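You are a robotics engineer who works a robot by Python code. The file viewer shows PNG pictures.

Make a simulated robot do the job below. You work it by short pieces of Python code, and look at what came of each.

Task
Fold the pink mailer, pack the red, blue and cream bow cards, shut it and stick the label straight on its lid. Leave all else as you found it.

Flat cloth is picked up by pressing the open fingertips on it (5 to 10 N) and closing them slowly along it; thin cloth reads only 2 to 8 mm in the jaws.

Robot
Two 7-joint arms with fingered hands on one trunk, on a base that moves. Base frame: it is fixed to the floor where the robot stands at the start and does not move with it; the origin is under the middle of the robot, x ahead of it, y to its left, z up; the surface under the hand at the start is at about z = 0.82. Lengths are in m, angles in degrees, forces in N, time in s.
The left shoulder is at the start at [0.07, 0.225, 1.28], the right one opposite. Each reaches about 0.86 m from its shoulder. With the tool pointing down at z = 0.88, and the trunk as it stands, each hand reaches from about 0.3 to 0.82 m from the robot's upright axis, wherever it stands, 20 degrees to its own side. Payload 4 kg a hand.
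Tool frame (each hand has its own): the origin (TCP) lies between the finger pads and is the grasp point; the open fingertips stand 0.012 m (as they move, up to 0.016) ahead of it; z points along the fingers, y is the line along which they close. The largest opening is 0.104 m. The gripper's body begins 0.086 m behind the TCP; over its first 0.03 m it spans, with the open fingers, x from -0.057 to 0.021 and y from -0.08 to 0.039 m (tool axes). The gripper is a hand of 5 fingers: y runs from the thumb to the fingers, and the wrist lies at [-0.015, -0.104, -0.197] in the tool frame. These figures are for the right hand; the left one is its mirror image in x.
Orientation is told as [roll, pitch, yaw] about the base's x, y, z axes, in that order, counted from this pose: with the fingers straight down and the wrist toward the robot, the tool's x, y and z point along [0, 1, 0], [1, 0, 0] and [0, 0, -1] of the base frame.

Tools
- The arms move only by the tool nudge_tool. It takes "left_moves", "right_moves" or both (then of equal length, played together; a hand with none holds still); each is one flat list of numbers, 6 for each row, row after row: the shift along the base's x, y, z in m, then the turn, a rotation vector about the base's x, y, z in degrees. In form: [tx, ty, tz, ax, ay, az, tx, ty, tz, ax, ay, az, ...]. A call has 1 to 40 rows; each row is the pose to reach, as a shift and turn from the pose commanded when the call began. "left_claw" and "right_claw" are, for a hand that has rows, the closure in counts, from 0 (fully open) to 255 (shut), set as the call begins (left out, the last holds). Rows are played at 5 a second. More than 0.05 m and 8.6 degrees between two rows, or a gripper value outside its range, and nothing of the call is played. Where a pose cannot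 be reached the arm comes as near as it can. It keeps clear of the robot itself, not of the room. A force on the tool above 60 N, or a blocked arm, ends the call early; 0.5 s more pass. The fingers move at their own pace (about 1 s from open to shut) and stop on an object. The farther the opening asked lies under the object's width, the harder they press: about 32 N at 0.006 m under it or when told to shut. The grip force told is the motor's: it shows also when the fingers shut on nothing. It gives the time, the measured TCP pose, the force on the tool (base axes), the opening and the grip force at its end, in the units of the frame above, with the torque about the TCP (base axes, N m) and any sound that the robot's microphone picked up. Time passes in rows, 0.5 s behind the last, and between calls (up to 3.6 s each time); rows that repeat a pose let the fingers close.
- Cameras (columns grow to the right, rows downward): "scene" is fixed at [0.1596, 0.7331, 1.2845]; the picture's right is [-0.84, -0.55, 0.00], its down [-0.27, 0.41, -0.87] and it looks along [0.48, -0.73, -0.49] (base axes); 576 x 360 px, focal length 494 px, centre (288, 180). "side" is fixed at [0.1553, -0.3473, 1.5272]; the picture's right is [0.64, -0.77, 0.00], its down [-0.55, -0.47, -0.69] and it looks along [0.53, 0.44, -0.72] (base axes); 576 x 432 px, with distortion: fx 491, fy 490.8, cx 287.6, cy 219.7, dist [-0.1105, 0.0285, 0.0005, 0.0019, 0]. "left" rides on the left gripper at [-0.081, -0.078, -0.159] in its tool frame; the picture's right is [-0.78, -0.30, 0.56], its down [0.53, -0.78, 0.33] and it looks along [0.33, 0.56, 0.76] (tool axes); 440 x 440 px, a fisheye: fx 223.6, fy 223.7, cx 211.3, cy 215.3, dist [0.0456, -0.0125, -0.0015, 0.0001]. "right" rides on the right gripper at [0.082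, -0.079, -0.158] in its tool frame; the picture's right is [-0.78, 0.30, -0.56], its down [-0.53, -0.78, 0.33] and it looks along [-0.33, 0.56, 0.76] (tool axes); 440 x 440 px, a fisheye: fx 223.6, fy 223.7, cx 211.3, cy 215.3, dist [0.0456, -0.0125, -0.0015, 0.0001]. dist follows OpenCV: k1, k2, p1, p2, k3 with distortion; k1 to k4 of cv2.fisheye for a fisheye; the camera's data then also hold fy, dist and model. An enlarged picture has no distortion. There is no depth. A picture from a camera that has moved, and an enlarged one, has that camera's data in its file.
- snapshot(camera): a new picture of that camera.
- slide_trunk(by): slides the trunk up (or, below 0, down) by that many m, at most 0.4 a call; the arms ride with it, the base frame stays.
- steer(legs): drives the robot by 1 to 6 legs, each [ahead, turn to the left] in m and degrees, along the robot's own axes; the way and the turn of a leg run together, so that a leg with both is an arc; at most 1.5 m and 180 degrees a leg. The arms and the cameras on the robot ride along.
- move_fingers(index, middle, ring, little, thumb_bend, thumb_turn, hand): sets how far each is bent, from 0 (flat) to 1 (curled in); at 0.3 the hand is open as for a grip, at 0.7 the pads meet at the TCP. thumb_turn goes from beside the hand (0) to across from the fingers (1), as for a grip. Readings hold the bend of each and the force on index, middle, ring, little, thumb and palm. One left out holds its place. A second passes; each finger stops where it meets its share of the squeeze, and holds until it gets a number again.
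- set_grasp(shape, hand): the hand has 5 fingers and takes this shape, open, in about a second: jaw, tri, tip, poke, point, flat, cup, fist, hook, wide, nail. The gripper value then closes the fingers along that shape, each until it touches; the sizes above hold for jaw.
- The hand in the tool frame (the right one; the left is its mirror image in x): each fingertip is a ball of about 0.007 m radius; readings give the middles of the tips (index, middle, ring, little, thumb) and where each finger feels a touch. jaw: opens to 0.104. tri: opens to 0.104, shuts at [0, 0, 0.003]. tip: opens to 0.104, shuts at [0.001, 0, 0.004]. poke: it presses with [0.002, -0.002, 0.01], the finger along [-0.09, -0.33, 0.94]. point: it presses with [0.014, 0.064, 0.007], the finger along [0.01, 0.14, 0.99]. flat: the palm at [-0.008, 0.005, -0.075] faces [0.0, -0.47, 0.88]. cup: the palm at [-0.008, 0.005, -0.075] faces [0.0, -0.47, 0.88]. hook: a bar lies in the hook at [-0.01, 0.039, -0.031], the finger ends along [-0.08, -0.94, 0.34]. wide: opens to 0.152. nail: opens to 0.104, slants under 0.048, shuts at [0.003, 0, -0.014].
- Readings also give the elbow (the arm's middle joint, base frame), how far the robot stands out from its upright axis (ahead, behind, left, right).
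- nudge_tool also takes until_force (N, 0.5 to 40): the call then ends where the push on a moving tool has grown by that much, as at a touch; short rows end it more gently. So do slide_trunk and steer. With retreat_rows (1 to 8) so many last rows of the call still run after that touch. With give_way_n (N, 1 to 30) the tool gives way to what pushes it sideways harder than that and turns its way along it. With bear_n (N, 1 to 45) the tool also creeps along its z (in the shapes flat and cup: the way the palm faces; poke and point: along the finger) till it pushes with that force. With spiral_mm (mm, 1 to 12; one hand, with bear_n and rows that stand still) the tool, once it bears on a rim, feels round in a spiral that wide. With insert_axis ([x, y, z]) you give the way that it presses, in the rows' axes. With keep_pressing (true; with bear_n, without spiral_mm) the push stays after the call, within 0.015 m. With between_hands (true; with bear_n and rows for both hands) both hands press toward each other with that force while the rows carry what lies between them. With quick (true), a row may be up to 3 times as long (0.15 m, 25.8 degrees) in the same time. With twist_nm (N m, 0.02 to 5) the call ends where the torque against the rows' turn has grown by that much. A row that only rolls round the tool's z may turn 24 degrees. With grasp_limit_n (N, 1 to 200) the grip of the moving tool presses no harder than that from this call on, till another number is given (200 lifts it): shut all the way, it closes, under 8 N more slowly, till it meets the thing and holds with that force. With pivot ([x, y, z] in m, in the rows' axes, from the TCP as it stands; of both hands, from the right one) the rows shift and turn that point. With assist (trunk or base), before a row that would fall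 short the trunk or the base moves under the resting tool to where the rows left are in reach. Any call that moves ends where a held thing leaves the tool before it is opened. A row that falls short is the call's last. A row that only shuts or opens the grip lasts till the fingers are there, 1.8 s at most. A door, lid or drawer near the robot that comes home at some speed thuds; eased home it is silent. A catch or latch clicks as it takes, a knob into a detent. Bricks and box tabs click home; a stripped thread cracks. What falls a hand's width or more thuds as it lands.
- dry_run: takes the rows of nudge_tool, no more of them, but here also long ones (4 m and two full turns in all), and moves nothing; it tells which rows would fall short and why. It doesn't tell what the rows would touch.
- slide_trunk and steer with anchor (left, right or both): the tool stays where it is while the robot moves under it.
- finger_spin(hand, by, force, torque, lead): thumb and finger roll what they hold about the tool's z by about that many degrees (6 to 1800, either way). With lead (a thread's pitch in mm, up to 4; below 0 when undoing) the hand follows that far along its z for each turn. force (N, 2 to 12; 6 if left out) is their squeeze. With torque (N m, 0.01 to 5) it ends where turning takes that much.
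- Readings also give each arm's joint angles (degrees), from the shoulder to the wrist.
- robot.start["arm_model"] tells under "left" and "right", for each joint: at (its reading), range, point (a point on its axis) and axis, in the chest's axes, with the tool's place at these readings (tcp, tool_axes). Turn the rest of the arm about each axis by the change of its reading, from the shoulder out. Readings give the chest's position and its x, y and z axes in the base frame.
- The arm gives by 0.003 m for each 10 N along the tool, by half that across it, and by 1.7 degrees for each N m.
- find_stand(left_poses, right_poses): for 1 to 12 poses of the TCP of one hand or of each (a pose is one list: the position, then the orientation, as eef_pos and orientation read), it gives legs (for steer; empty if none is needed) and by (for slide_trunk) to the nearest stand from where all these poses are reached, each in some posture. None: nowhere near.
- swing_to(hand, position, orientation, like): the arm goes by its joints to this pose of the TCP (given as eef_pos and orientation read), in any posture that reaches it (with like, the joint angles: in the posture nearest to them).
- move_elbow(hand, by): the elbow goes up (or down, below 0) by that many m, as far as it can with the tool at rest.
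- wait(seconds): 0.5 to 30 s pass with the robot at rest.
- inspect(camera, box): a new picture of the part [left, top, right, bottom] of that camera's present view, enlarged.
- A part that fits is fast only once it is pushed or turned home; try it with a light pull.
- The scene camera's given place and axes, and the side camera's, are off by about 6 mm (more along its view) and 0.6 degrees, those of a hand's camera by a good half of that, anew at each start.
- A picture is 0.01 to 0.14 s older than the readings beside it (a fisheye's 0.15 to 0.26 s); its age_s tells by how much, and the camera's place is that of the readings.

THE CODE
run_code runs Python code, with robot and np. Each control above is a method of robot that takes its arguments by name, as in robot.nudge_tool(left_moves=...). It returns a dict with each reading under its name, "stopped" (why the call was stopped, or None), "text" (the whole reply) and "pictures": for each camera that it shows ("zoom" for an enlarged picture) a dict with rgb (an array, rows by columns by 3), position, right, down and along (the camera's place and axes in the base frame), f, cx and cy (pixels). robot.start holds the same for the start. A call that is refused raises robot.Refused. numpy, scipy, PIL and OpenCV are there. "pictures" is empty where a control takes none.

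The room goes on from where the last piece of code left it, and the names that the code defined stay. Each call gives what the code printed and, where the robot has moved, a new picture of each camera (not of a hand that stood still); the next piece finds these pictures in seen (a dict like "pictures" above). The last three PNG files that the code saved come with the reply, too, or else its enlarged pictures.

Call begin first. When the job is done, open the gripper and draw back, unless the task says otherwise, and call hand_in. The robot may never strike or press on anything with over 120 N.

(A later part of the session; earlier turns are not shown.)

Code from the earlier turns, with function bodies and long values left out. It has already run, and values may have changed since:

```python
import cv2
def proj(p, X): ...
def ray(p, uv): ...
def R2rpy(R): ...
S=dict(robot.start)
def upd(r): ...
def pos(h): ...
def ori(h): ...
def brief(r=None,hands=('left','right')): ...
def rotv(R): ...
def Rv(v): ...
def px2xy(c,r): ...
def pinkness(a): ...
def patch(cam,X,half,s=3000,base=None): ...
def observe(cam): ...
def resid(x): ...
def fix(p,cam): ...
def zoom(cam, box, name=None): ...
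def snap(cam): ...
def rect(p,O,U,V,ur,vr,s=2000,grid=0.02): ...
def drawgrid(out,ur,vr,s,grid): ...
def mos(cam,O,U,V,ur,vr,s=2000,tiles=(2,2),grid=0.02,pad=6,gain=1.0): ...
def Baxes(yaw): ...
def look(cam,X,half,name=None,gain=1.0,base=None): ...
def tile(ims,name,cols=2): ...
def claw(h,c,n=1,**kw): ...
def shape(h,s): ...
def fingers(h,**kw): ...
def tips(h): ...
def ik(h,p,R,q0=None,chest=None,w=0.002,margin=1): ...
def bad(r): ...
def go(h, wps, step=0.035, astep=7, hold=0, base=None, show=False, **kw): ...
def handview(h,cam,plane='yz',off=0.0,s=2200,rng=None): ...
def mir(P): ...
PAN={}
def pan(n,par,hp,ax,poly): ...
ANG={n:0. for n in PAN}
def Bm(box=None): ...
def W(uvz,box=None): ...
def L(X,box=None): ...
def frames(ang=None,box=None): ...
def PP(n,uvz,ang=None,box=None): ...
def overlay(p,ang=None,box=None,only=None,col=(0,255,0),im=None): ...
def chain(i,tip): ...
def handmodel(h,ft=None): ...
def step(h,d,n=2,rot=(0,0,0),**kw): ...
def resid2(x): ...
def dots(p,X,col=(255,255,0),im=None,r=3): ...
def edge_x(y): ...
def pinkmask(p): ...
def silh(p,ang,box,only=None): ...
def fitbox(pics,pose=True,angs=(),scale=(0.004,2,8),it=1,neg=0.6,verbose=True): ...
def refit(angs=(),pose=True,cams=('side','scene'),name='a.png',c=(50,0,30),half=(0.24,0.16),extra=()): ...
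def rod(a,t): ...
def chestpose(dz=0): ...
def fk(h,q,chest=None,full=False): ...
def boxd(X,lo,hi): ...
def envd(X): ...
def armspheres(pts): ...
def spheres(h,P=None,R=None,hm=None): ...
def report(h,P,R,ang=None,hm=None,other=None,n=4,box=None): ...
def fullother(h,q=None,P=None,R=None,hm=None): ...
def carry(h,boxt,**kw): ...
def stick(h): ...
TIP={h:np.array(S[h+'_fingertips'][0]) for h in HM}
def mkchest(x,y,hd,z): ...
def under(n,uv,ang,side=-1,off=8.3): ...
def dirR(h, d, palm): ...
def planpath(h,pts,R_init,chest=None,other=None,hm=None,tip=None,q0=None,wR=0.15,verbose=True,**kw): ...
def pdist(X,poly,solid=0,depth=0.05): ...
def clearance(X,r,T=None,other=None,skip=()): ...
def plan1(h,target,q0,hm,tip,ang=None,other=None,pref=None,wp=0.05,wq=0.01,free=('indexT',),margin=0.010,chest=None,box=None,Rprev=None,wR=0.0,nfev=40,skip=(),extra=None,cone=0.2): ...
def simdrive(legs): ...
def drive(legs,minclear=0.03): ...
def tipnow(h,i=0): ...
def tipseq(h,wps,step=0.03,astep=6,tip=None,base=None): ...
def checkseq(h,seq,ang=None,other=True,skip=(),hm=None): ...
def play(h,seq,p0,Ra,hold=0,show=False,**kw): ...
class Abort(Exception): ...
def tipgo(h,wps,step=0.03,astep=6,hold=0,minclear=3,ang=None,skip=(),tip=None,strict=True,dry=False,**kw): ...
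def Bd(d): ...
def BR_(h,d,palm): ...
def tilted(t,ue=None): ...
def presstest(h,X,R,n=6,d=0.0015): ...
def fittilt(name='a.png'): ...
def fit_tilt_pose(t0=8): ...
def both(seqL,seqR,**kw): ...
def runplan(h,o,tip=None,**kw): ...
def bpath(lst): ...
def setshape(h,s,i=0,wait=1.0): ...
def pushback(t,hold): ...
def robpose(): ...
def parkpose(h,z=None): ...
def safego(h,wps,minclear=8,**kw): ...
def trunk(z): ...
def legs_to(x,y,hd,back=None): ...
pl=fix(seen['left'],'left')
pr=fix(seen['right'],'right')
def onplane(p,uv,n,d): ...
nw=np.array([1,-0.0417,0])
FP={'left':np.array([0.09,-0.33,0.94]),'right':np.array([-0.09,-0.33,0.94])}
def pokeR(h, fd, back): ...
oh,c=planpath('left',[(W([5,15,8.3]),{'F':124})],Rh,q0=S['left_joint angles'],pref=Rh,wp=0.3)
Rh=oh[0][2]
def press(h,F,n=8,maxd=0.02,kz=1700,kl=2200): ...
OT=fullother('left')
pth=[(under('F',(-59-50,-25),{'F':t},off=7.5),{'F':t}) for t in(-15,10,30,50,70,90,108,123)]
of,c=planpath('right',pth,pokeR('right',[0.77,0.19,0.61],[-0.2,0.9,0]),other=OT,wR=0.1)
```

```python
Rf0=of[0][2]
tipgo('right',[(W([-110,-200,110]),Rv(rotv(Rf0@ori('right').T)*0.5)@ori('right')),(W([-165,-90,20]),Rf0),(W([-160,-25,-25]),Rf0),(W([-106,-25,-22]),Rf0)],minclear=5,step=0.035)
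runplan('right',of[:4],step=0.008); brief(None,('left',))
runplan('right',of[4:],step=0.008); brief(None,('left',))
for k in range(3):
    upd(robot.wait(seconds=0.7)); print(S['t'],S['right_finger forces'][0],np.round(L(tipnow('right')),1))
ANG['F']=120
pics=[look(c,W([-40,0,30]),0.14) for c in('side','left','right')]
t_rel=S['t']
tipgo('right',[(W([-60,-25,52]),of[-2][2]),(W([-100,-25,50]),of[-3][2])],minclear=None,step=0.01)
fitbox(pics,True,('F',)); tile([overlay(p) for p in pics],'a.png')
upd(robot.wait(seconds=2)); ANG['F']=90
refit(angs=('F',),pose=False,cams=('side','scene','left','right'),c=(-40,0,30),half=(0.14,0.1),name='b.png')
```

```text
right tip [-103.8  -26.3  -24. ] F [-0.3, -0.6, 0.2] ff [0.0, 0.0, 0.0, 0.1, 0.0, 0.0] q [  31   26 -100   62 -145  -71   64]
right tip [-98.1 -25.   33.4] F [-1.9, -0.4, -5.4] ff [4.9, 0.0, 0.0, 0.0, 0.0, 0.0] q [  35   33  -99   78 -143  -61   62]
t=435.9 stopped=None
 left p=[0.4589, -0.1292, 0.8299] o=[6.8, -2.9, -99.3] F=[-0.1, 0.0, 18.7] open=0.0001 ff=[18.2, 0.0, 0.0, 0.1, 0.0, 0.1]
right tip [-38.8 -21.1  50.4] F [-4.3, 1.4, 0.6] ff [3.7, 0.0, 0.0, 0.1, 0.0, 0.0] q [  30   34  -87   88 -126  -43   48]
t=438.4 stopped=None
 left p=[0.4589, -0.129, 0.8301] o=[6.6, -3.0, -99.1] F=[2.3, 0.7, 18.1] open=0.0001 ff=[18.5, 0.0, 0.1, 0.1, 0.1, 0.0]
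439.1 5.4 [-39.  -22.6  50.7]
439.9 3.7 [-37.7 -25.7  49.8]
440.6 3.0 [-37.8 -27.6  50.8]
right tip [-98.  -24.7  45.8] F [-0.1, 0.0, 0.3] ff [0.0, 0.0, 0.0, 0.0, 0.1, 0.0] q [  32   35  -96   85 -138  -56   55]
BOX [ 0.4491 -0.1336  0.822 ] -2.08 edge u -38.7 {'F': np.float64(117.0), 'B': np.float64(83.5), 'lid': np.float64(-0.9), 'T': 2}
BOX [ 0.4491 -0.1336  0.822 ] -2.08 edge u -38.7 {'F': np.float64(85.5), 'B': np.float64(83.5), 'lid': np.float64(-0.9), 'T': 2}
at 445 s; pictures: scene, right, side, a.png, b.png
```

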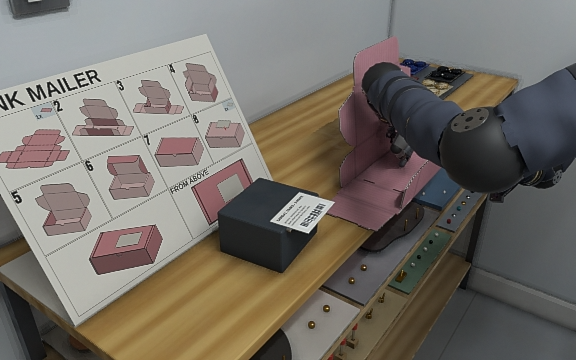

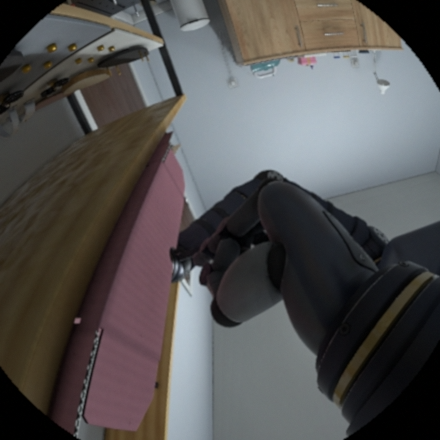

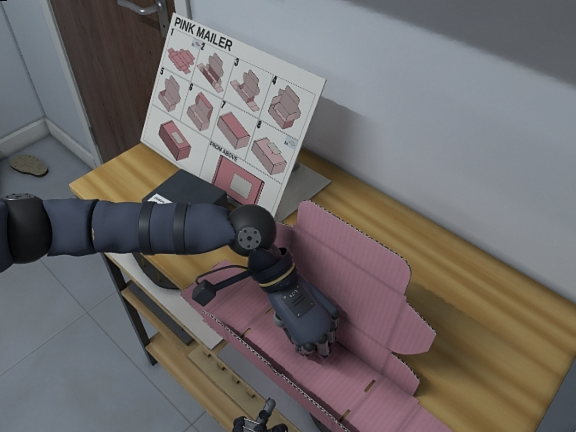

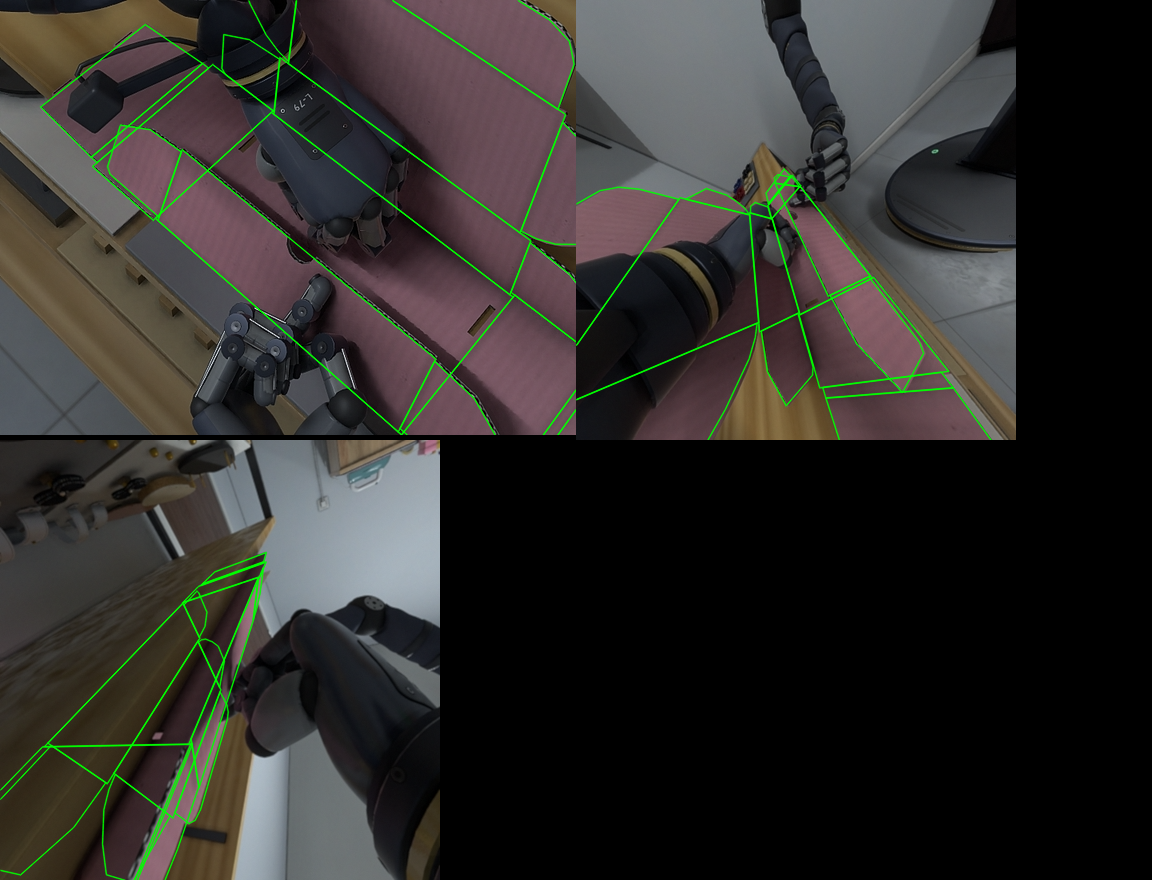

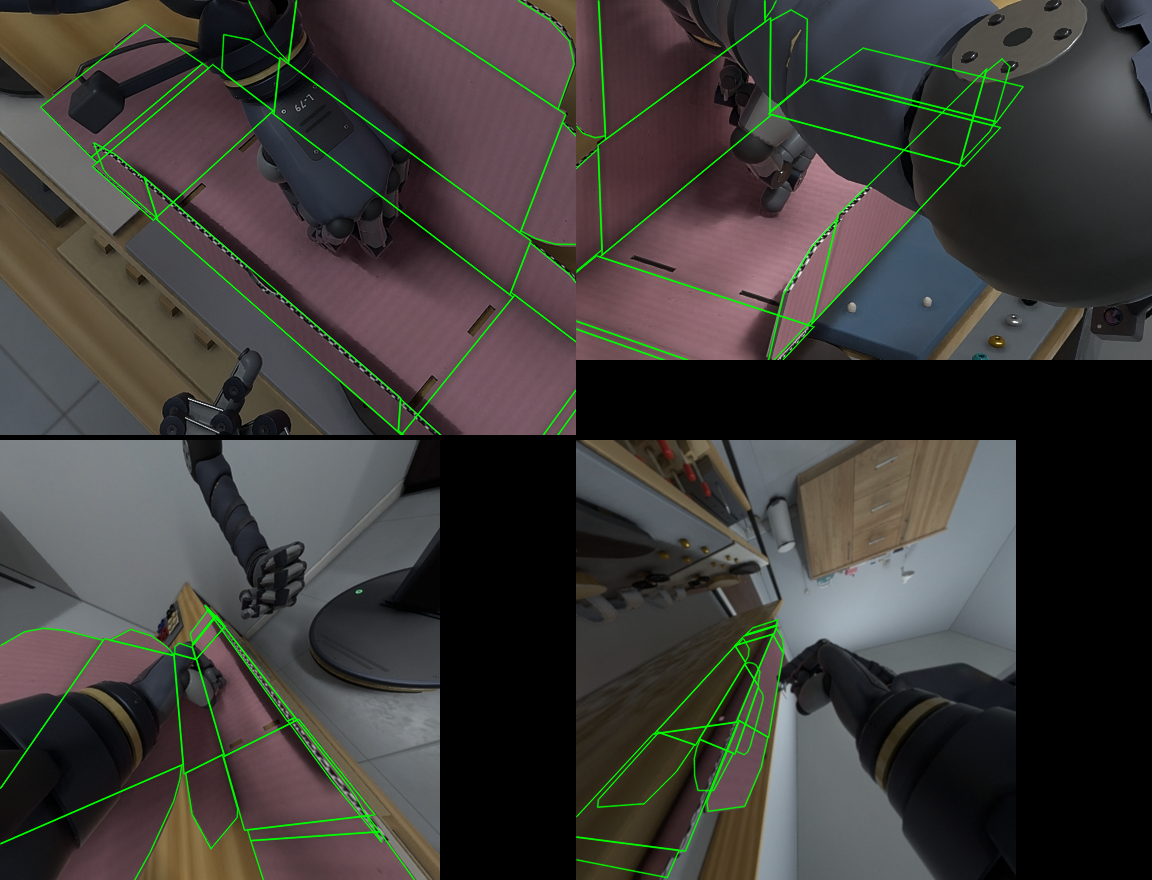

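```python
tipgo('right',[(under('F',(-109,-25),{'F':t},off=7.5),R) for t,R in((90,of[-3][2]),(108,of[-2][2]),(127,of[-1][2]))],minclear=None,step=0.008)
upd(robot.wait(seconds=1.5))
tipgo('right',[(W([-60,-25,52]),of[-2][2]),(W([-100,-25,50]),of[-3][2])],minclear=None,step=0.01)
upd(robot.wait(seconds=2)); ANG['F']=90
refit(angs=('F',),pose=False,cams=('side','scene','left'),c=(-40,0,30),half=(0.14,0.1),name='b.png')
def earpath(n,angs,d=38,z=24,off=7.5):
    su=1 if n[0]=='B' else -1; sv_=1 if n[1]=='L' else -1
    return [(under(n,(su*(59+z),sv_*(105.5+d)),{n:t},off=off),{n:t}) for t in angs]
OT=fullother('left')
SOLID={'FR':1}
for R_ in(pokeR('right',[0.45,0.45,-0.75],[0,1,0]),pokeR('right',[0.6,0.7,-0.3],[-0.3,0.6,1])):
    oe,c=planpath('right',earpath('FR',(-15,20,50,80,105,130)),R_,other=OT,wR=0.1); print(c,[np.round(x[2]@FP['right']@Bm(),2) for x in oe[::2]])
SOLID={}
```

```text
right tip [-38.5 -24.2  45.5] F [-3.1, 0.9, 2.2] ff [4.3, 0.1, 0.1, 0.1, 0.0, 0.0] q [  30   34  -87   88 -125  -42   48]
right tip [-99.4 -27.   48.5] F [0.5, 0.2, 0.0] ff [0.0, 0.0, 0.1, 0.0, 0.0, 0.0] q [  32   35  -96   85 -138  -57   56]
BOX [ 0.4491 -0.1336  0.822 ] -2.08 edge u -38.7 {'F': np.float64(79.2), 'B': np.float64(83.5), 'lid': np.float64(-0.9), 'T': 2}
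{'FR': -15} tip [ -80. -140.   20.] dir [0.02 0.96 0.28] palm [ 0.73  0.18 -0.66] q [ 24  52 -66  87  -2  53  -1] err 0 c 0 indexT-FR -0; index2-FR 3; middle2-FR 7
{'FR': 20} tip [ -58. -144.   25.] dir [0.11 0.97 0.22] palm [ 0.72  0.07 -0.69] q [ 25  54 -65  90  -2  44   1] err 0 c 0 indexT-FR -0; index2-FR 3
{'FR': 50} tip [ -40. -136.   28.] dir [0.12 0.99 0.12] palm [ 0.71  0.   -0.71] q [ 31  54 -69  92  -5  37   6] err 0 c 0 indexT-FR -0; index2-FR 1; middle1-FR 11
{'FR': 80} tip [ -28. -119.   30.] dir [-0.06  0.99  0.15] palm [ 0.7   0.15 -0.7 ] q [ 39  48 -74  82 -10  50  12] err 0 c 1 indexT-FR -0; index2-FR 0; middle1-FR 9
{'FR': 105} tip [ -26. -103.   31.] dir [-0.29  0.94  0.18] palm [ 0.58  0.32 -0.75] q [ 48  39 -80  67 -15  68  21] err 0 c 2 indexT-FR -0; index2-FR -0; middle1-FR 10
{'FR': 130} tip [-30. -87.  30.] dir [-0.19  0.96  0.21] palm [ 0.19  0.25 -0.95] q [ 53  36 -86  63 -11  68  47] err 0 c 6 indexT-FR -0; index2-FR -0
9.481405016478 [array([ 0.76,  0.44, -0.48]), array([ 0.77,  0.28, -0.57]), array([ 0.53,  0.6 , -0.6 ])]
{'FR': -15} tip [ -80. -140.   20.] dir [-0.06  0.75  0.65] palm [ 0.61  0.55 -0.57] q [ 20  34 -54  58  -4  88  11] err 0 c 0 indexT-FR -0; index2-FR 1; middle1-FR 9; thumb2-FR 10
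{'FR': 20} tip [ -58. -144.   25.] dir [0.21 0.8  0.57] palm [ 0.61  0.35 -0.71] q [ 13  41 -51  75   2  64  11] err 0 c 1 indexT-FR -0; index2-FR 3; thumb2-SR 9; thumb1-IR 10
{'FR': 50} tip [ -40. -136.   28.] dir [0.45 0.82 0.36] palm [ 0.51  0.1  -0.86] q [  9  46 -47  94   6  33  10] err 0 c 2 indexT-FR -0; index2-FR 1; thumb1-SR 11
{'FR': 80} tip [ -28. -119.   30.] dir [0.67 0.66 0.34] palm [ 0.25  0.23 -0.94] q [  5  42 -42  98  16  21  17] err 0 c 4 indexT-FR -0; index2-FR 0
{'FR': 105} tip [ -26. -103.   31.] dir [0.71 0.62 0.33] palm [ 0.15  0.32 -0.94] q [  6  40 -44  98  19  18  21] err 0 c 1 indexT-FR -0; index2-FR 1
{'FR': 130} tip [-30. -87.  30.] dir [0.56 0.79 0.25] palm [-0.02  0.32 -0.95] q [ 24  45 -61  92   7  24  47] err 0 c 1 indexT-FR -0; index2-FR 1; thumb2-FR 7; thumb2-F 7
8.857387335830168 [array([ 0.64,  0.71, -0.3 ]), array([ 0.68,  0.29, -0.67]), array([ 0.42,  0.42, -0.8 ])]
at 453 s; pictures: scene, side, b.png
```

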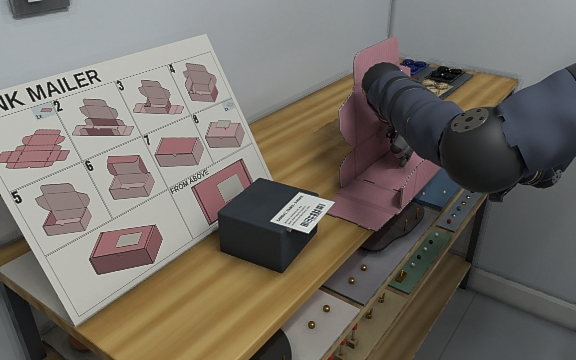

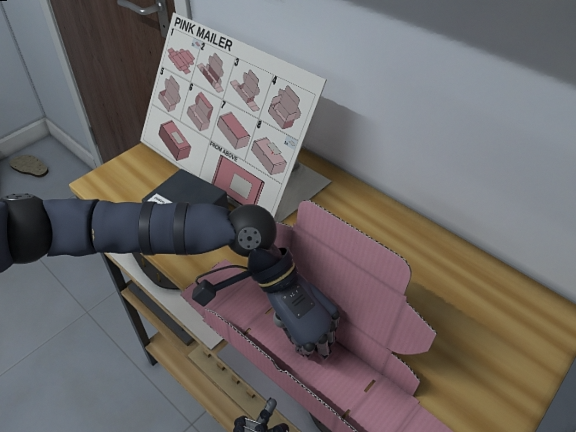

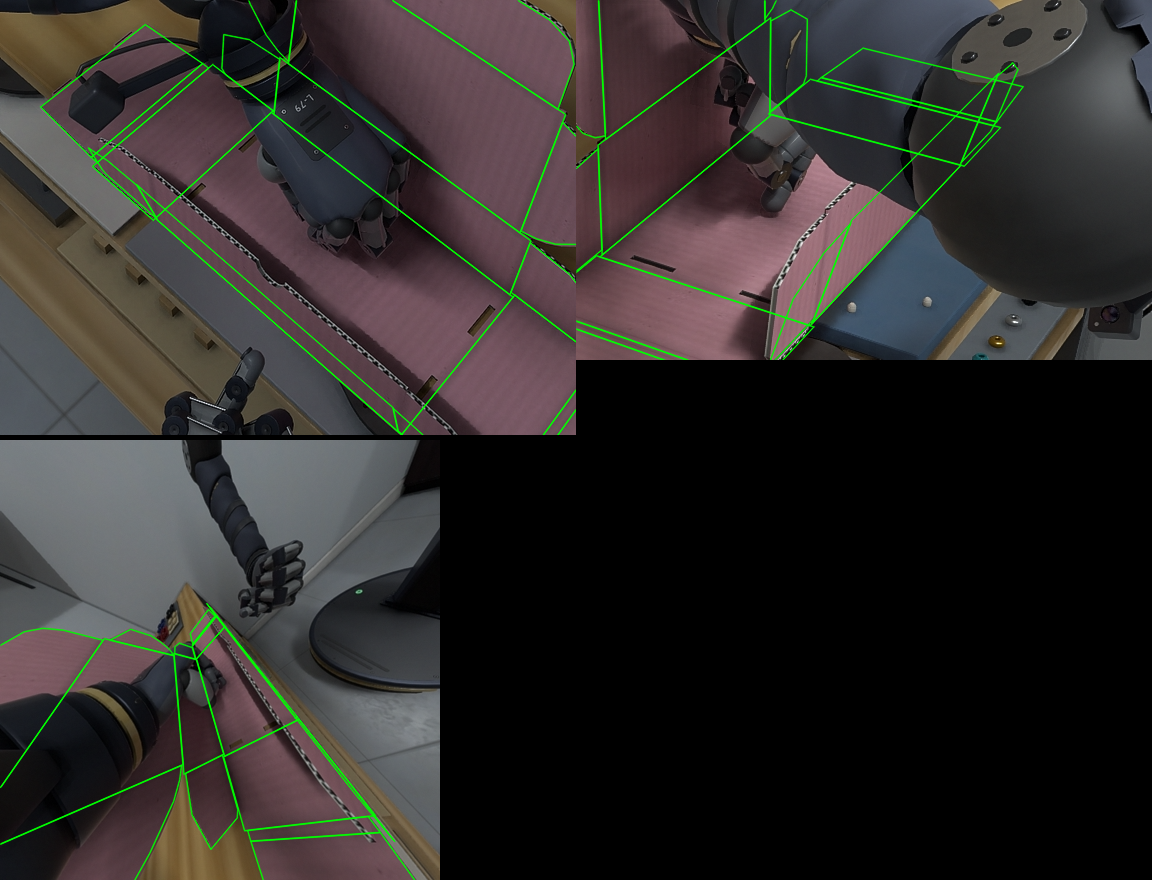

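```python
FREE={'F':[2],'FL':[1,2,3],'FR':[1,2,3],'BL':[1,2,3],'BR':[1,2,3],'DL':[1,2,3,4,5],'DR':[1,2,3,4,5],'T':[0,1,2,3,4,5,6],'SL':[1,3],'SR':[1,3],'IL':[1,2,3],'IR':[1,2,3]}
def edgemap(p,s=1.6):
    g=np.asarray(p['rgb']).astype(np.float32); m=cv2.GaussianBlur(g,(0,0),0.8)
    e=np.sqrt((cv2.Sobel(m,-1,1,0)**2+cv2.Sobel(m,-1,0,1)**2).sum(2))/(cv2.GaussianBlur(g.mean(2),(0,0),6)+20)
    near=cv2.dilate((pinkmask(p)>0).astype(np.uint8),np.ones((9,9),np.uint8))
    return cv2.GaussianBlur(np.minimum(e,1.5)*near,(0,0),s)
def edgepts(names,ang=None,box=None):
    T=frames(ang,box); out=[]
    for n in names:
        P=PAN[n]['poly']; R,t=T[n]
        for i in FREE.get(n,[]):
            a,b=P[i],P[(i+1)%len(P)]; out.append(np.linspace(a,b,max(2,int(np.linalg.norm(a-b)/0.002)))@R.T+t)
    return np.concatenate(out)
def escore(pics,E,X):
    s=0
    for p,e in zip(pics,E):
        uv=proj(p,X).astype(np.float32); ok=((X-p['position'])@np.asarray(p['along']))>0.01
        s+=(cv2.remap(e,uv[None,:,0],uv[None,:,1],cv2.INTER_LINEAR,borderValue=0)[0]*ok).mean()
    return s
def scan(pics,n,lo,hi,names=None,setit=True):
    E=[edgemap(p) for p in pics]; a=np.arange(lo,hi,0.5); s=np.array([escore(pics,E,edgepts(names or [n],{n:t})) for t in a])
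    pk=[(round(float(s[i]),2),float(a[i])) for i in range(1,len(a)-1) if s[i]>=s[i-1] and s[i]>=s[i+1]]; pk.sort(reverse=True)
    print(n,pk[:3])
    if setit and pk: ANG[n]=pk[0][1]
def views(c,half=0.12,cams=('side','scene','left','right')):
    global PICS
    PICS=[look(cam,W(c),half*(0.75 if cam=='scene' else 1)) for cam in cams]; return PICS
def show(name='a.png',only=None,pics=None,col=(0,255,0)): tile([overlay(p,only=only,col=col) for p in (pics or PICS)],name)
views((-40,0,30),0.14,('side','scene','left')); scan(PICS,'F',70,110,['F','FL','FR']); scan(PICS,'FL',-20,20); scan(PICS,'FR',-20,20); show(only=('F','FL','FR'))
```

```text
F [(2.48, 91.0), (1.5, 99.0), (0.99, 78.5)]
FL [(3.09, 0.0), (0.84, -19.5)]
FR [(1.52, -2.5), (1.08, 19.0)]
at 453 s; pictures: a.png
```

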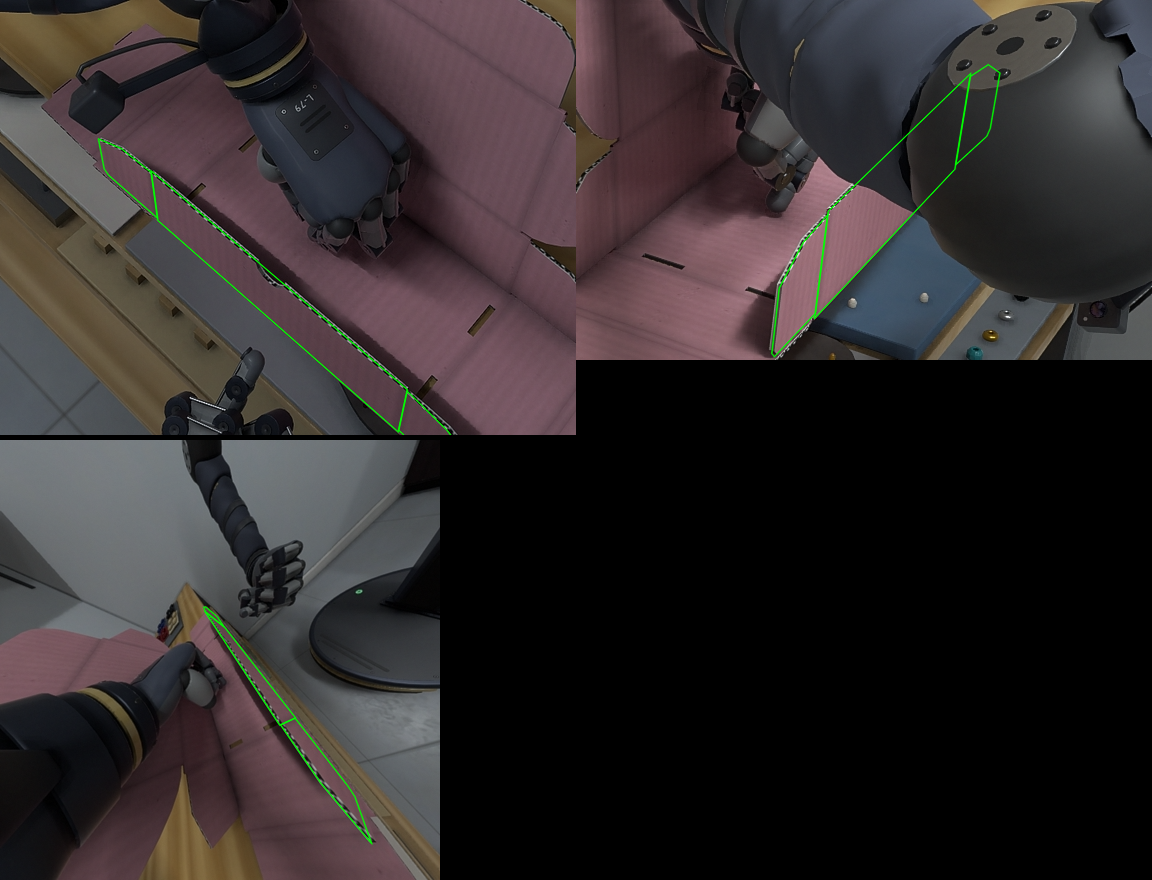

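```python
ANG.update(FL=0,FR=0)
SOLID={'FR':1}
oe,c=planpath('right',earpath('FR',(-20,15,45,75,100,115,128),z=21),pokeR('right',[0.6,0.55,-0.58],[-0.2,0.8,0.6]),other=OT,wR=0.1,q0=S['right_joint angles']); print(c,[np.round(x[2]@FP['right']@Bm(),2) for x in oe[::2]])
SOLID={}
tipgo('right',[(W([-130,-100,50]),Rv(rotv(oe[0][2]@ori('right').T)*0.5)@ori('right')),(W([-105,-140,25]),oe[0][2])],minclear=5)
runplan('right',oe,step=0.007); brief(None,('left',))
upd(robot.wait(seconds=1.5)); ANG['FR']=125
views((-30,-100,30),0.09,('side','left','right')); scan(PICS,'FR',90,150); show('a.png',('F','FR'))
tipgo('right',[(W([-30,-150,35]),oe[-2][2])],minclear=None,step=0.012); upd(robot.wait(seconds=1))
views((-30,-100,30),0.09,('side','left','right')); scan(PICS,'FR',50,130); scan(PICS,'F',70,110,['F','FR']); show('b.png',('F','FR'))
```

```text
{'FR': -20} tip [ -79. -139.   21.] dir [-0.    0.92  0.38] palm [ 0.67  0.29 -0.69] q [  61   46 -125   80 -139  -70  157] err 0 c 0 indexT-FR -0; index2-FR 3; middle1-FR 8; ring1-FR 10
{'FR': 15} tip [ -56. -144.   21.] dir [0.21 0.91 0.35] palm [ 0.66  0.13 -0.74] q [  60   50 -122   87 -129  -61  152] err 0 c 1 indexT-FR -0; index2-FR 4; thumb2-SR 12; thumb1-IR 12
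{'FR': 45} tip [ -37. -138.   21.] dir [0.39 0.91 0.14] palm [ 0.57 -0.12 -0.81] q [  62   54 -117  100 -113  -38  138] err 0 c 1 indexT-FR -0; index2-FR 1; middle1-FR 10; thumb1-SR 12
{'FR': 75} tip [ -24. -123.   20.] dir [0.73 0.66 0.18] palm [ 0.1   0.16 -0.98] q [  56   52 -111  102  -87  -40  152] err 0 c 11 indexT-FR -0; index2-FR -0; thumb1-SR 11
{'FR': 100} tip [ -20. -106.   20.] dir [0.79 0.6  0.15] palm [-0.04  0.3  -0.95] q [  55   50 -109  101  -81  -39  159] err 0 c 1 indexT-FR -0; index2-FR 0
{'FR': 115} tip [-21. -96.  20.] dir [0.77 0.63 0.09] palm [-0.14  0.3  -0.94] q [ 44  51 -92 101 -84 -24 160] err 0 c 0 indexT-FR -0; index2-FR 1; thumb2-FR 7; thumb2-F 7
{'FR': 128} tip [-24. -88.  20.] dir [ 0.62  0.78 -0.12] palm [-0.4   0.17 -0.9 ] q [ 35  48 -67  98 -72  12 147] err 0 c 2 indexT-FR -0; index2-FR 1; thumb2-FR 7; thumb2-F 8
16.559743425810016 [array([ 0.7 ,  0.53, -0.48]), array([ 0.72,  0.12, -0.68]), array([ 0.26,  0.39, -0.88]), array([-0.13,  0.34, -0.93])]
right tip [-104.7 -140.3   24.3] F [0.0, 0.6, 0.0] ff [0.1, 0.1, 0.0, 0.0, 0.0, 0.1] q [  59   50 -123   86 -142  -68  156]
t=463.3 stopped=None
 right p=[0.4231, -0.2279, 0.8449] o=[25.7, -31.6, 28.8] F=[0.7, -0.1, 1.1] open=0.0 ff=[1.0, 0.0, 0.1, 0.0, 0.0, 0.0]
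   > right hand out of reach, approached as far as the arm can: row 34 (row 34: joint 7 at its end (1 is at the shoulder); short by 0.001 m and 4.0 degrees)
   > right joints allow a turn about the tool's z of: [0.0, 0.0]
right tip [-22.3 -92.   21.7] F [0.7, -0.1, 1.1] ff [1.0, 0.0, 0.1, 0.0, 0.0, 0.0] q [ 53  51 -97 100 -89 -13 172]
Traceback (most recent call last):
  File "code63", line 6, in <module>
    runplan('right',oe,step=0.007); brief(None,('left',))
    ~~~~~~~^^^^^^^^^^^^^^^^^^^^^^^
  File "code44", line 4, in runplan
    return tipgo(h,[(P+R@tip,R) for q,P,R,a in o],tip=tip,**kw)
  File "code33", line 40, in tipgo
    if strict and bad(r) and not(kw.get('until_force') and r['stopped'] and 'as much as was asked' in r['stopped']): raise Abort(r['stopped'] or 'reach')
                                                                                                                     ^^^^^^^^^^^^^^^^^^^^^^^^^^^^^^^^^^^^
Abort: reach
at 463 s; pictures: scene, right, side
```

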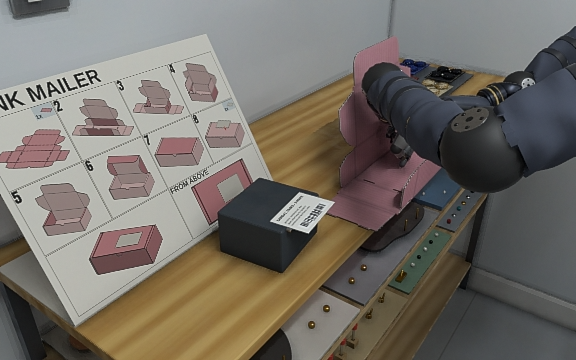

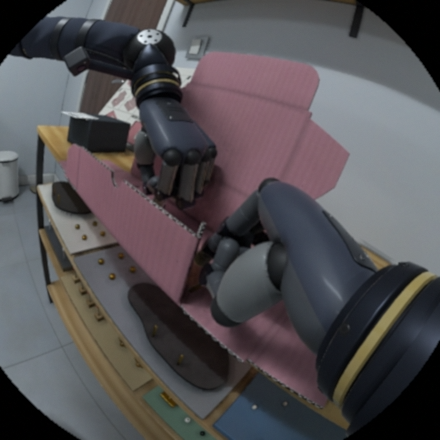

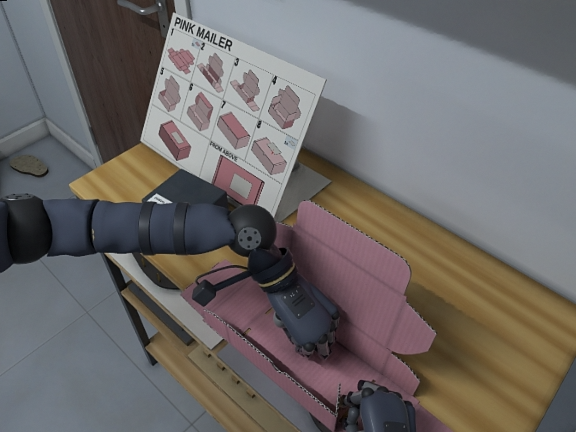

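```python
Rn=Rv(rotv(oe[-3][2]@ori('right').T)*0.3)@ori('right')
tipgo('right',[(W([-24,-88,21]),Rn)],minclear=None,step=0.004,strict=False)
upd(robot.wait(seconds=1.0)); ANG['FR']=125
views((-30,-100,30),0.09,('side','left','right')); scan(PICS,'FR',90,150); show('a.png',('F','FR'))
tipgo('right',[(W([-25,-120,25]),oe[-3][2]),(W([-30,-160,35]),oe[-4][2])],minclear=None,step=0.012); upd(robot.wait(seconds=1))
views((-30,-100,30),0.09,('side','left','right')); scan(PICS,'FR',50,130); scan(PICS,'F',70,110,['F','FR']); show('b.png',('F','FR'))
```

```text
right tip [-23.8 -89.7  20. ] F [1.0, -0.1, 0.8] ff [1.3, 0.0, 0.0, 0.0, 0.1, 0.0] q [ 48  50 -93 101 -84 -17 161]
FR [(2.86, 129.0), (1.5, 106.5), (1.46, 111.0)]
right tip [ -30.2 -159.9   35.2] F [-0.7, -0.2, 0.0] ff [0.1, 0.0, 0.0, 0.0, 0.1, 0.0] q [  43   59  -93  104 -100  -31  159]
FR [(2.24, 88.0), (0.98, 113.0), (0.94, 124.5)]
F [(2.48, 86.0), (1.91, 95.0), (1.02, 79.5)]
at 468 s; pictures: scene, right, side, a.png, b.png
```

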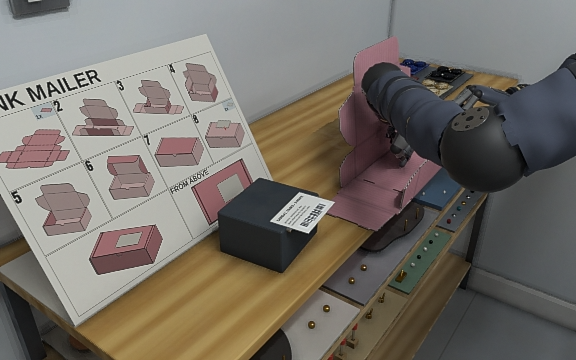

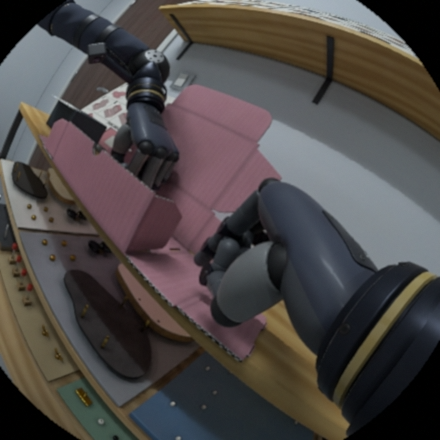

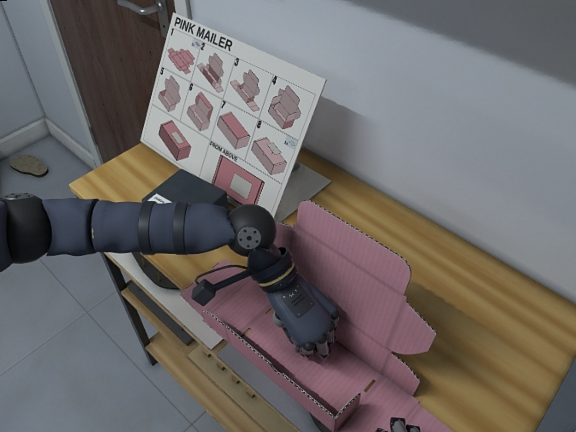

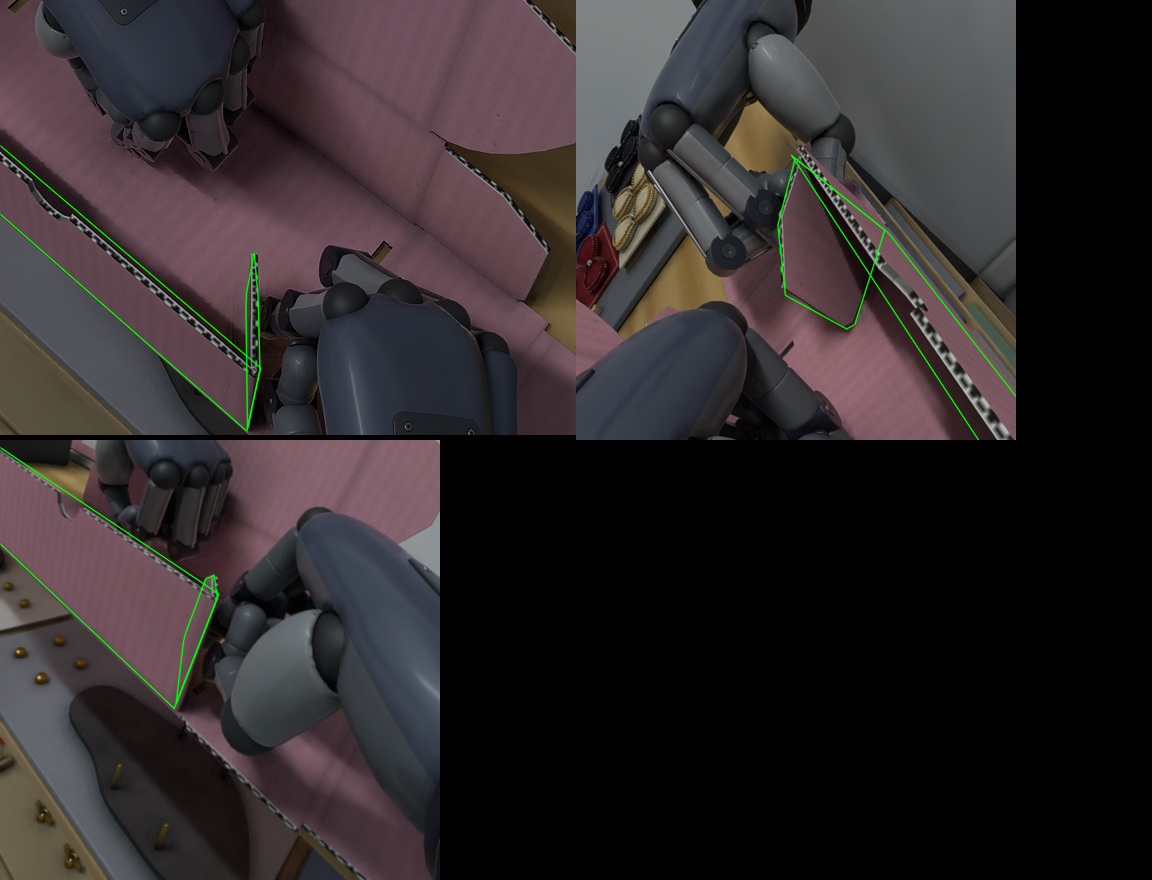

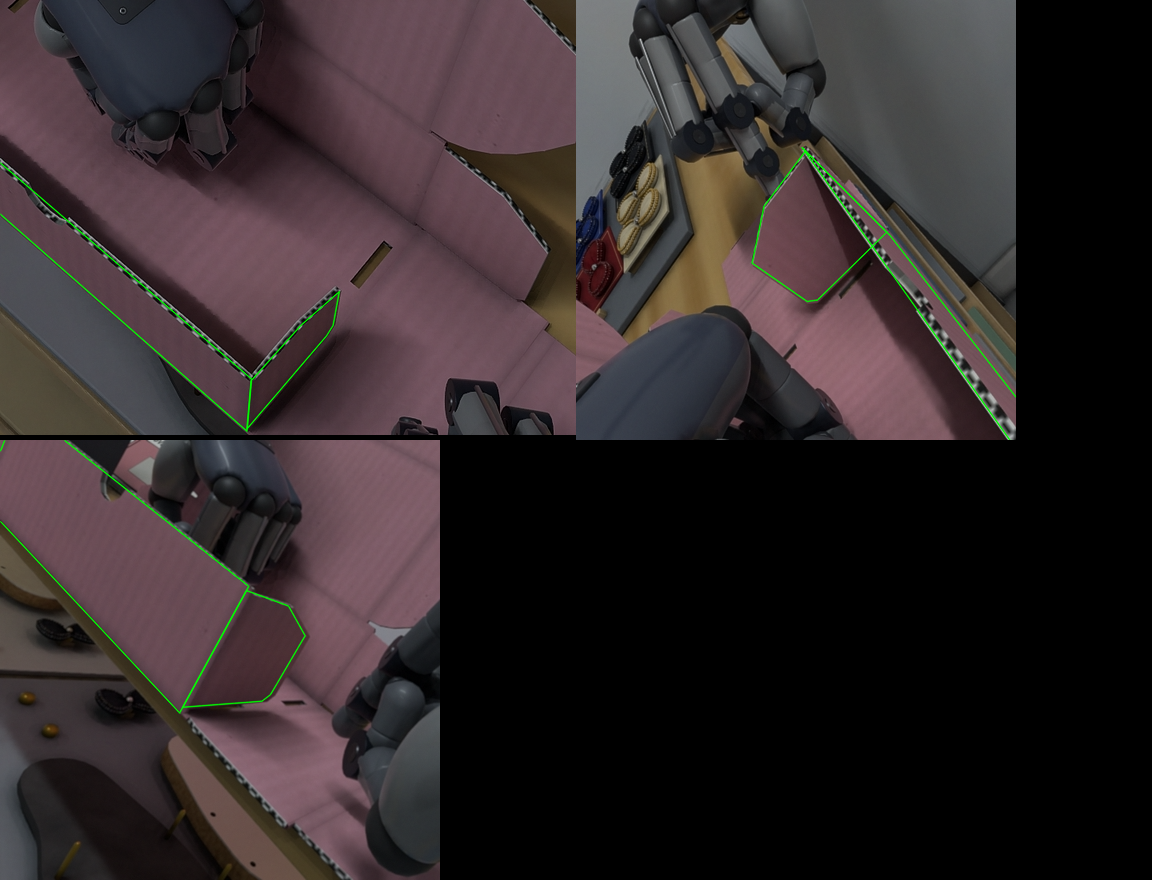

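```python
ANG.update(FR=89,F=87)
SOLID={'BR':1}
best=None
for R_ in(pokeR('right',[-0.35,0.55,-0.75],[0.3,0.8,0.5]),pokeR('right',[-0.5,0.8,-0.3],[0.8,0.5,0]),pokeR('right',[0,0.6,-0.8],[0,0.8,0.6])):
    ob,c=planpath('right',earpath('BR',(-20,15,45,75,100,115,132),z=22),R_,other=OT,wR=0.15); print(c,[np.round(x[2]@FP['right']@Bm(),2) for x in ob[::2]])
    if best is None or c<best[0]: best=(c,ob)
SOLID={}
```

```text
{'BR': -20} tip [  81. -139.   20.] dir [ 0.23  0.96 -0.12] palm [-0.61  0.05 -0.79] q [ 58  14 -56  13 130 -82 -73] err 0 c 9 indexT-BR -0; index2-BR 2; thumb2-BR 4; thumbT-BR 8
{'BR': 15} tip [  59. -144.   22.] dir [ 0.21  0.97 -0.12] palm [-0.62  0.04 -0.79] q [ 52  22 -55  33 130 -77 -66] err 0 c 0 indexT-BR -0; index2-BR 2; thumb2-BR 12
{'BR': 45} tip [  40. -138.   24.] dir [ 0.21  0.97 -0.12] palm [-0.62  0.04 -0.78] q [ 48  27 -55  44 130 -72 -62] err 0 c 0 indexT-BR -0; index2-BR 1
{'BR': 75} tip [  27. -123.   26.] dir [ 0.36  0.93 -0.02] palm [-0.57  0.2  -0.8 ] q [ 38  32 -51  61 134 -58 -61] err 0 c 1 indexT-BR -0; index2-BR 1
{'BR': 100} tip [  23. -106.   26.] dir [0.44 0.89 0.08] palm [-0.53  0.33 -0.78] q [ 32  31 -46  63 137 -54 -65] err 0 c 1 indexT-BR -0; index2-BR 0; middle1-BR 10; middle1-B 11
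{'BR': 115} tip [ 24. -96.  26.] dir [0.58 0.8  0.11] palm [-0.44  0.43 -0.79] q [ 25  32 -42  73 137 -40 -66] err 0 c 2 indexT-BR -0; index2-BR 0; middle1-BR 9; middle1-B 10
{'BR': 132} tip [ 28. -86.  26.] dir [0.63 0.75 0.18] palm [-0.26  0.42 -0.87] q [ 19  30 -37  79 135 -33 -76] err 0 c 9 indexT-BR -0; index2-BR 0; middle1-BR 5; thumb2-FR 6
22.30035542524975 [array([-0.44,  0.31, -0.84]), array([-0.46,  0.31, -0.83]), array([-0.31,  0.56, -0.77]), array([ 0.01,  0.58, -0.81])]
{'BR': -20} tip [  81. -139.   20.] dir [ 0.29  0.93 -0.23] palm [-0.78  0.09 -0.61] q [ 56  10 -14  13  85 -84 -55] err 0 c 10 indexT-BR -0; index2-BR 3; thumb2-BR 3; thumbT-BR 10
{'BR': 15} tip [  59. -144.   22.] dir [ 0.28  0.93 -0.23] palm [-0.79  0.09 -0.61] q [ 45  13 -13  35  87 -86 -45] err 0 c 0 indexT-BR -0; index2-BR 3; thumb2-BR 11
{'BR': 45} tip [  40. -138.   24.] dir [ 0.28  0.93 -0.23] palm [-0.79  0.09 -0.61] q [ 39  14 -13  46  87 -86 -40] err 0 c 0 indexT-BR -0; index2-BR 2
{'BR': 75} tip [  27. -123.   26.] dir [ 0.3   0.93 -0.2 ] palm [-0.8   0.14 -0.58] q [ 34  14 -12  52  88 -84 -36] err 0 c 0 indexT-BR -0; index2-BR 1
{'BR': 100} tip [  23. -106.   26.] dir [ 0.52  0.85 -0.07] palm [-0.69  0.37 -0.63] q [ 21  12  -5  68  89 -72 -34] err 0 c 3 indexT-BR -0; index2-BR 0; middle1-B 12; middle1-BR 12
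{'BR': 115} tip [ 24. -96.  26.] dir [ 0.64  0.76 -0.  ] palm [-0.57  0.48 -0.67] q [ 14   9  -2  76  87 -62 -35] err 0 c 2 indexT-BR -0; index2-BR 0; middle1-B 9; middle1-BR 9
{'BR': 132} tip [ 28. -86.  26.] dir [0.67 0.73 0.16] palm [-0.31  0.46 -0.83] q [ 10   5   1  79  90 -58 -56] err 0 c 13 indexT-BR -0; index2-BR 0; middle1-BR 5; thumb2-FR 6
27.562473282219493 [array([-0.61,  0.34, -0.72]), array([-0.61,  0.33, -0.72]), array([-0.45,  0.57, -0.69]), array([-0.03,  0.61, -0.79])]
{'BR': -20} tip [  81. -139.   20.] dir [ 0.21  0.97 -0.09] palm [-0.54  0.04 -0.84] q [  64   14 -115   13    9   80   95] err 0 c 9 indexT-BR -0; index2-BR 1; thumb2-BR 3; thumbT-BR 7
{'BR': 15} tip [  59. -144.   22.] dir [ 0.17  0.98 -0.09] palm [-0.55  0.02 -0.83] q [  67   22 -115   29    8   75   94] err 0 c 0 indexT-BR -0; index2-BR 2
{'BR': 45} tip [  40. -138.   24.] dir [ 0.18  0.98 -0.08] palm [-0.58  0.04 -0.81] q [  69   27 -115   42    8   68   94] err 0 c 0 indexT-BR -0; index2-BR 1
{'BR': 75} tip [  27. -123.   26.] dir [ 0.34  0.94 -0.01] palm [-0.53  0.18 -0.83] q [  66   36 -110   60   13   51   86] err 0 c 2 indexT-BR -0; index2-BR 0
{'BR': 100} tip [  23. -106.   26.] dir [0.43 0.89 0.11] palm [-0.49  0.34 -0.8 ] q [  61   37 -106   63   22   50   78] err 0 c 1 indexT-BR -0; index2-BR 0; middle1-BR 11
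{'BR': 115} tip [ 24. -96.  26.] dir [0.57 0.81 0.13] palm [-0.4   0.41 -0.82] q [ 55  41 -98  73  29  37  67] err 0 c 2 indexT-BR -0; index2-BR 0; middle1-BR 9; middle1-B 10
{'BR': 132} tip [ 28. -86.  26.] dir [0.63 0.76 0.18] palm [-0.24  0.41 -0.88] q [ 47  42 -87  78  33  30  51] err 0 c 9 indexT-BR -0; index2-BR 0; middle1-BR 5; thumb2-FR 6
22.760697547939987 [array([-0.38,  0.31, -0.87]), array([-0.43,  0.31, -0.85]), array([-0.27,  0.56, -0.78]), array([ 0.02,  0.57, -0.82])]
at 468 s; pictures: none, as the robot has not moved
```

```python
def swing(h,P,R,q=None):
    kw={} if q is None else dict(like=[float(v) for v in q])
    r=upd(robot.swing_to(hand=h,position=[float(v) for v in P],orientation=[float(v) for v in R2rpy(R)],**kw)); print('swing',r['stopped'],S[h+'_joint angles'],S[h+'_elbow']); return r
Rb3=ob[3][2]
tipgo('right',[(W([-60,-240,110]),None)])
Pw=W([-40,-260,170])-Rb3@TIP['right']
q,e1,e2=ik('right',Pw,Rb3,[55,45,-90,80,20,40,60],w=0.02); print(np.round(q),e1,e2)
swing('right',Pw,Rb3,q)
seqR=[Rb3,Rb3,Rb3,Rb3,ob[4][2],ob[5][2],ob[6][2]]
pth=earpath('BR',(-13,15,45,75,100,115,133),z=22)
for (X,a),R in zip(pth,seqR): print(a,report('right',X-R@TIP['right'],R,a))
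tipgo('right',[(W([75,-200,40]),Rb3),(W([80,-172,22]),Rb3),(pth[0][0]+Bd([0.003,0,0]),Rb3)],dry=True,minclear=0)
```

```text
right tip [ -59.6 -240.   112.4] F [0.4, 0.2, -0.8] ff [0.1, 0.0, 0.1, 0.0, 0.0, 0.1] q [  77   77 -126  116 -106  -36  173]
[  77.   68. -103.   87.   -4.   57.  104.] 0.005326583384294429 0.010089928920528941
swing None [74.4, 68.3, -99.0, 86.4, -5.9, 57.1, 105.1] [0.114, -0.6735, 1.191]
{'BR': -13} indexT-BR 1; index2-BR 2; wrist-cards 4; thumb2-BR 5
{'BR': 15} indexT-BR 1; index2-BR 3; wrist-cards 6; thumb2-BR 10
{'BR': 45} indexT-BR 0; index2-BR 2; wrist-cards 12
{'BR': 75} indexT-BR -0; index2-BR 1
{'BR': 100} indexT-BR -0; index2-BR 0; middle1-BR 11
{'BR': 115} indexT-BR -1; index2-BR -0; middle1-BR 9; middle1-B 10
{'BR': 133} indexT-BR -1; index2-BR -0; middle1-BR 4; thumb2-FR 6
every row is in reach
right fingertips at the last pose, as now bent (base frame): [[0.525, -0.277, 0.843], [0.54, -0.319, 0.867], [0.552, -0.332, 0.862], [0.562, -0.342, 0.86], [0.528, -0.31, 0.872]]
at 473 s; pictures: scene, right, side
```

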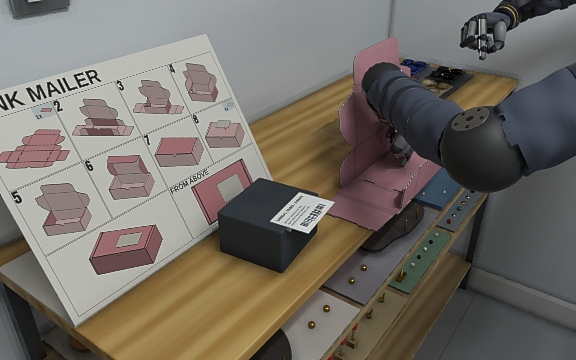

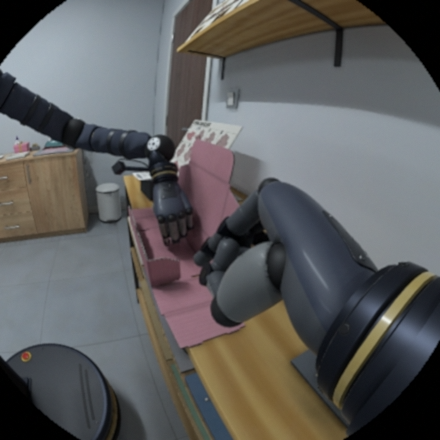

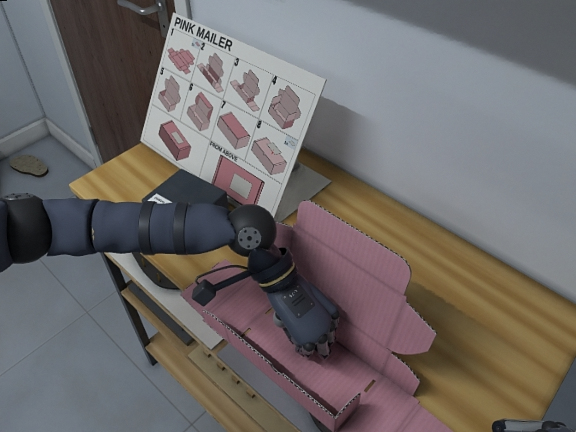

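```python
Rb0=ob[1][2]
seqR=[Rb0,Rb0,ob[2][2],Rb3,ob[4][2],ob[5][2],ob[6][2]]
wp=[(W([85,-200,70]),Rb0),(W([86,-165,32]),Rb0),(pth[0][0]+Bd([0.005,0,0.002]),Rb0)]
print(checkseq('right',tipseq('right',wp)[0])[:5])
tipgo('right',wp,minclear=2)
tipgo('right',[(X,R) for (X,a),R in zip(pth,seqR)][1:],minclear=None,step=0.007,astep=4); brief(None,('left',))
upd(robot.wait(seconds=2.5)); ANG['BR']=130
tipgo('right',[(W([26,-120,27]),ob[4][2]),(W([20,-165,45]),Rb3)],minclear=None,step=0.012); upd(robot.wait(seconds=1))
views((10,-100,30),0.1,('side','left','right')); fitbox(PICS,False,('B','lid'),it=0); scan(PICS,'BR',50,130); scan(PICS,'FR',50,130); show('b.png',('B','BR','FR','lid','DR'))
```

```text
[(12.7, 'BR', 'thumb2', 8), (15.9, 'table', 'indexT', 8), (21.6, 'cards', 'wrist', 8), (23.3, 'SR', 'indexT', 8), (32.2, 'IR', 'thumb1', 8)]
t=474.8 stopped=None
 right p=[0.5285, -0.3329, 0.8879] o=[37.3, -25.4, 56.7] F=[0.1, 0.1, -0.5] open=0.0 ff=[0.0, 0.0, 0.1, 0.0, 0.0, 0.1]
   > right hand out of reach, approached as far as the arm can: row 7 (row 7: the arm is stretched; short by 0.018 m and 0.0 degrees)
   > right joints allow a turn about the tool's z of: [0.0, 0.0]
right tip [  84.8 -193.3   65.2] F [0.1, 0.1, -0.5] ff [0.0, 0.0, 0.1, 0.0, 0.0, 0.1] q [ 66  17 -98   9  -8  90  99]
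Traceback (most recent call last):
  File "code67", line 5, in <module>
    tipgo('right',wp,minclear=2)
    ~~~~~^^^^^^^^^^^^^^^^^^^^^^^
  File "code33", line 40, in tipgo
    if strict and bad(r) and not(kw.get('until_force') and r['stopped'] and 'as much as was asked' in r['stopped']): raise Abort(r['stopped'] or 'reach')
                                                                                                                     ^^^^^^^^^^^^^^^^^^^^^^^^^^^^^^^^^^^^
Abort: reach
at 475 s; pictures: scene, right, side
```

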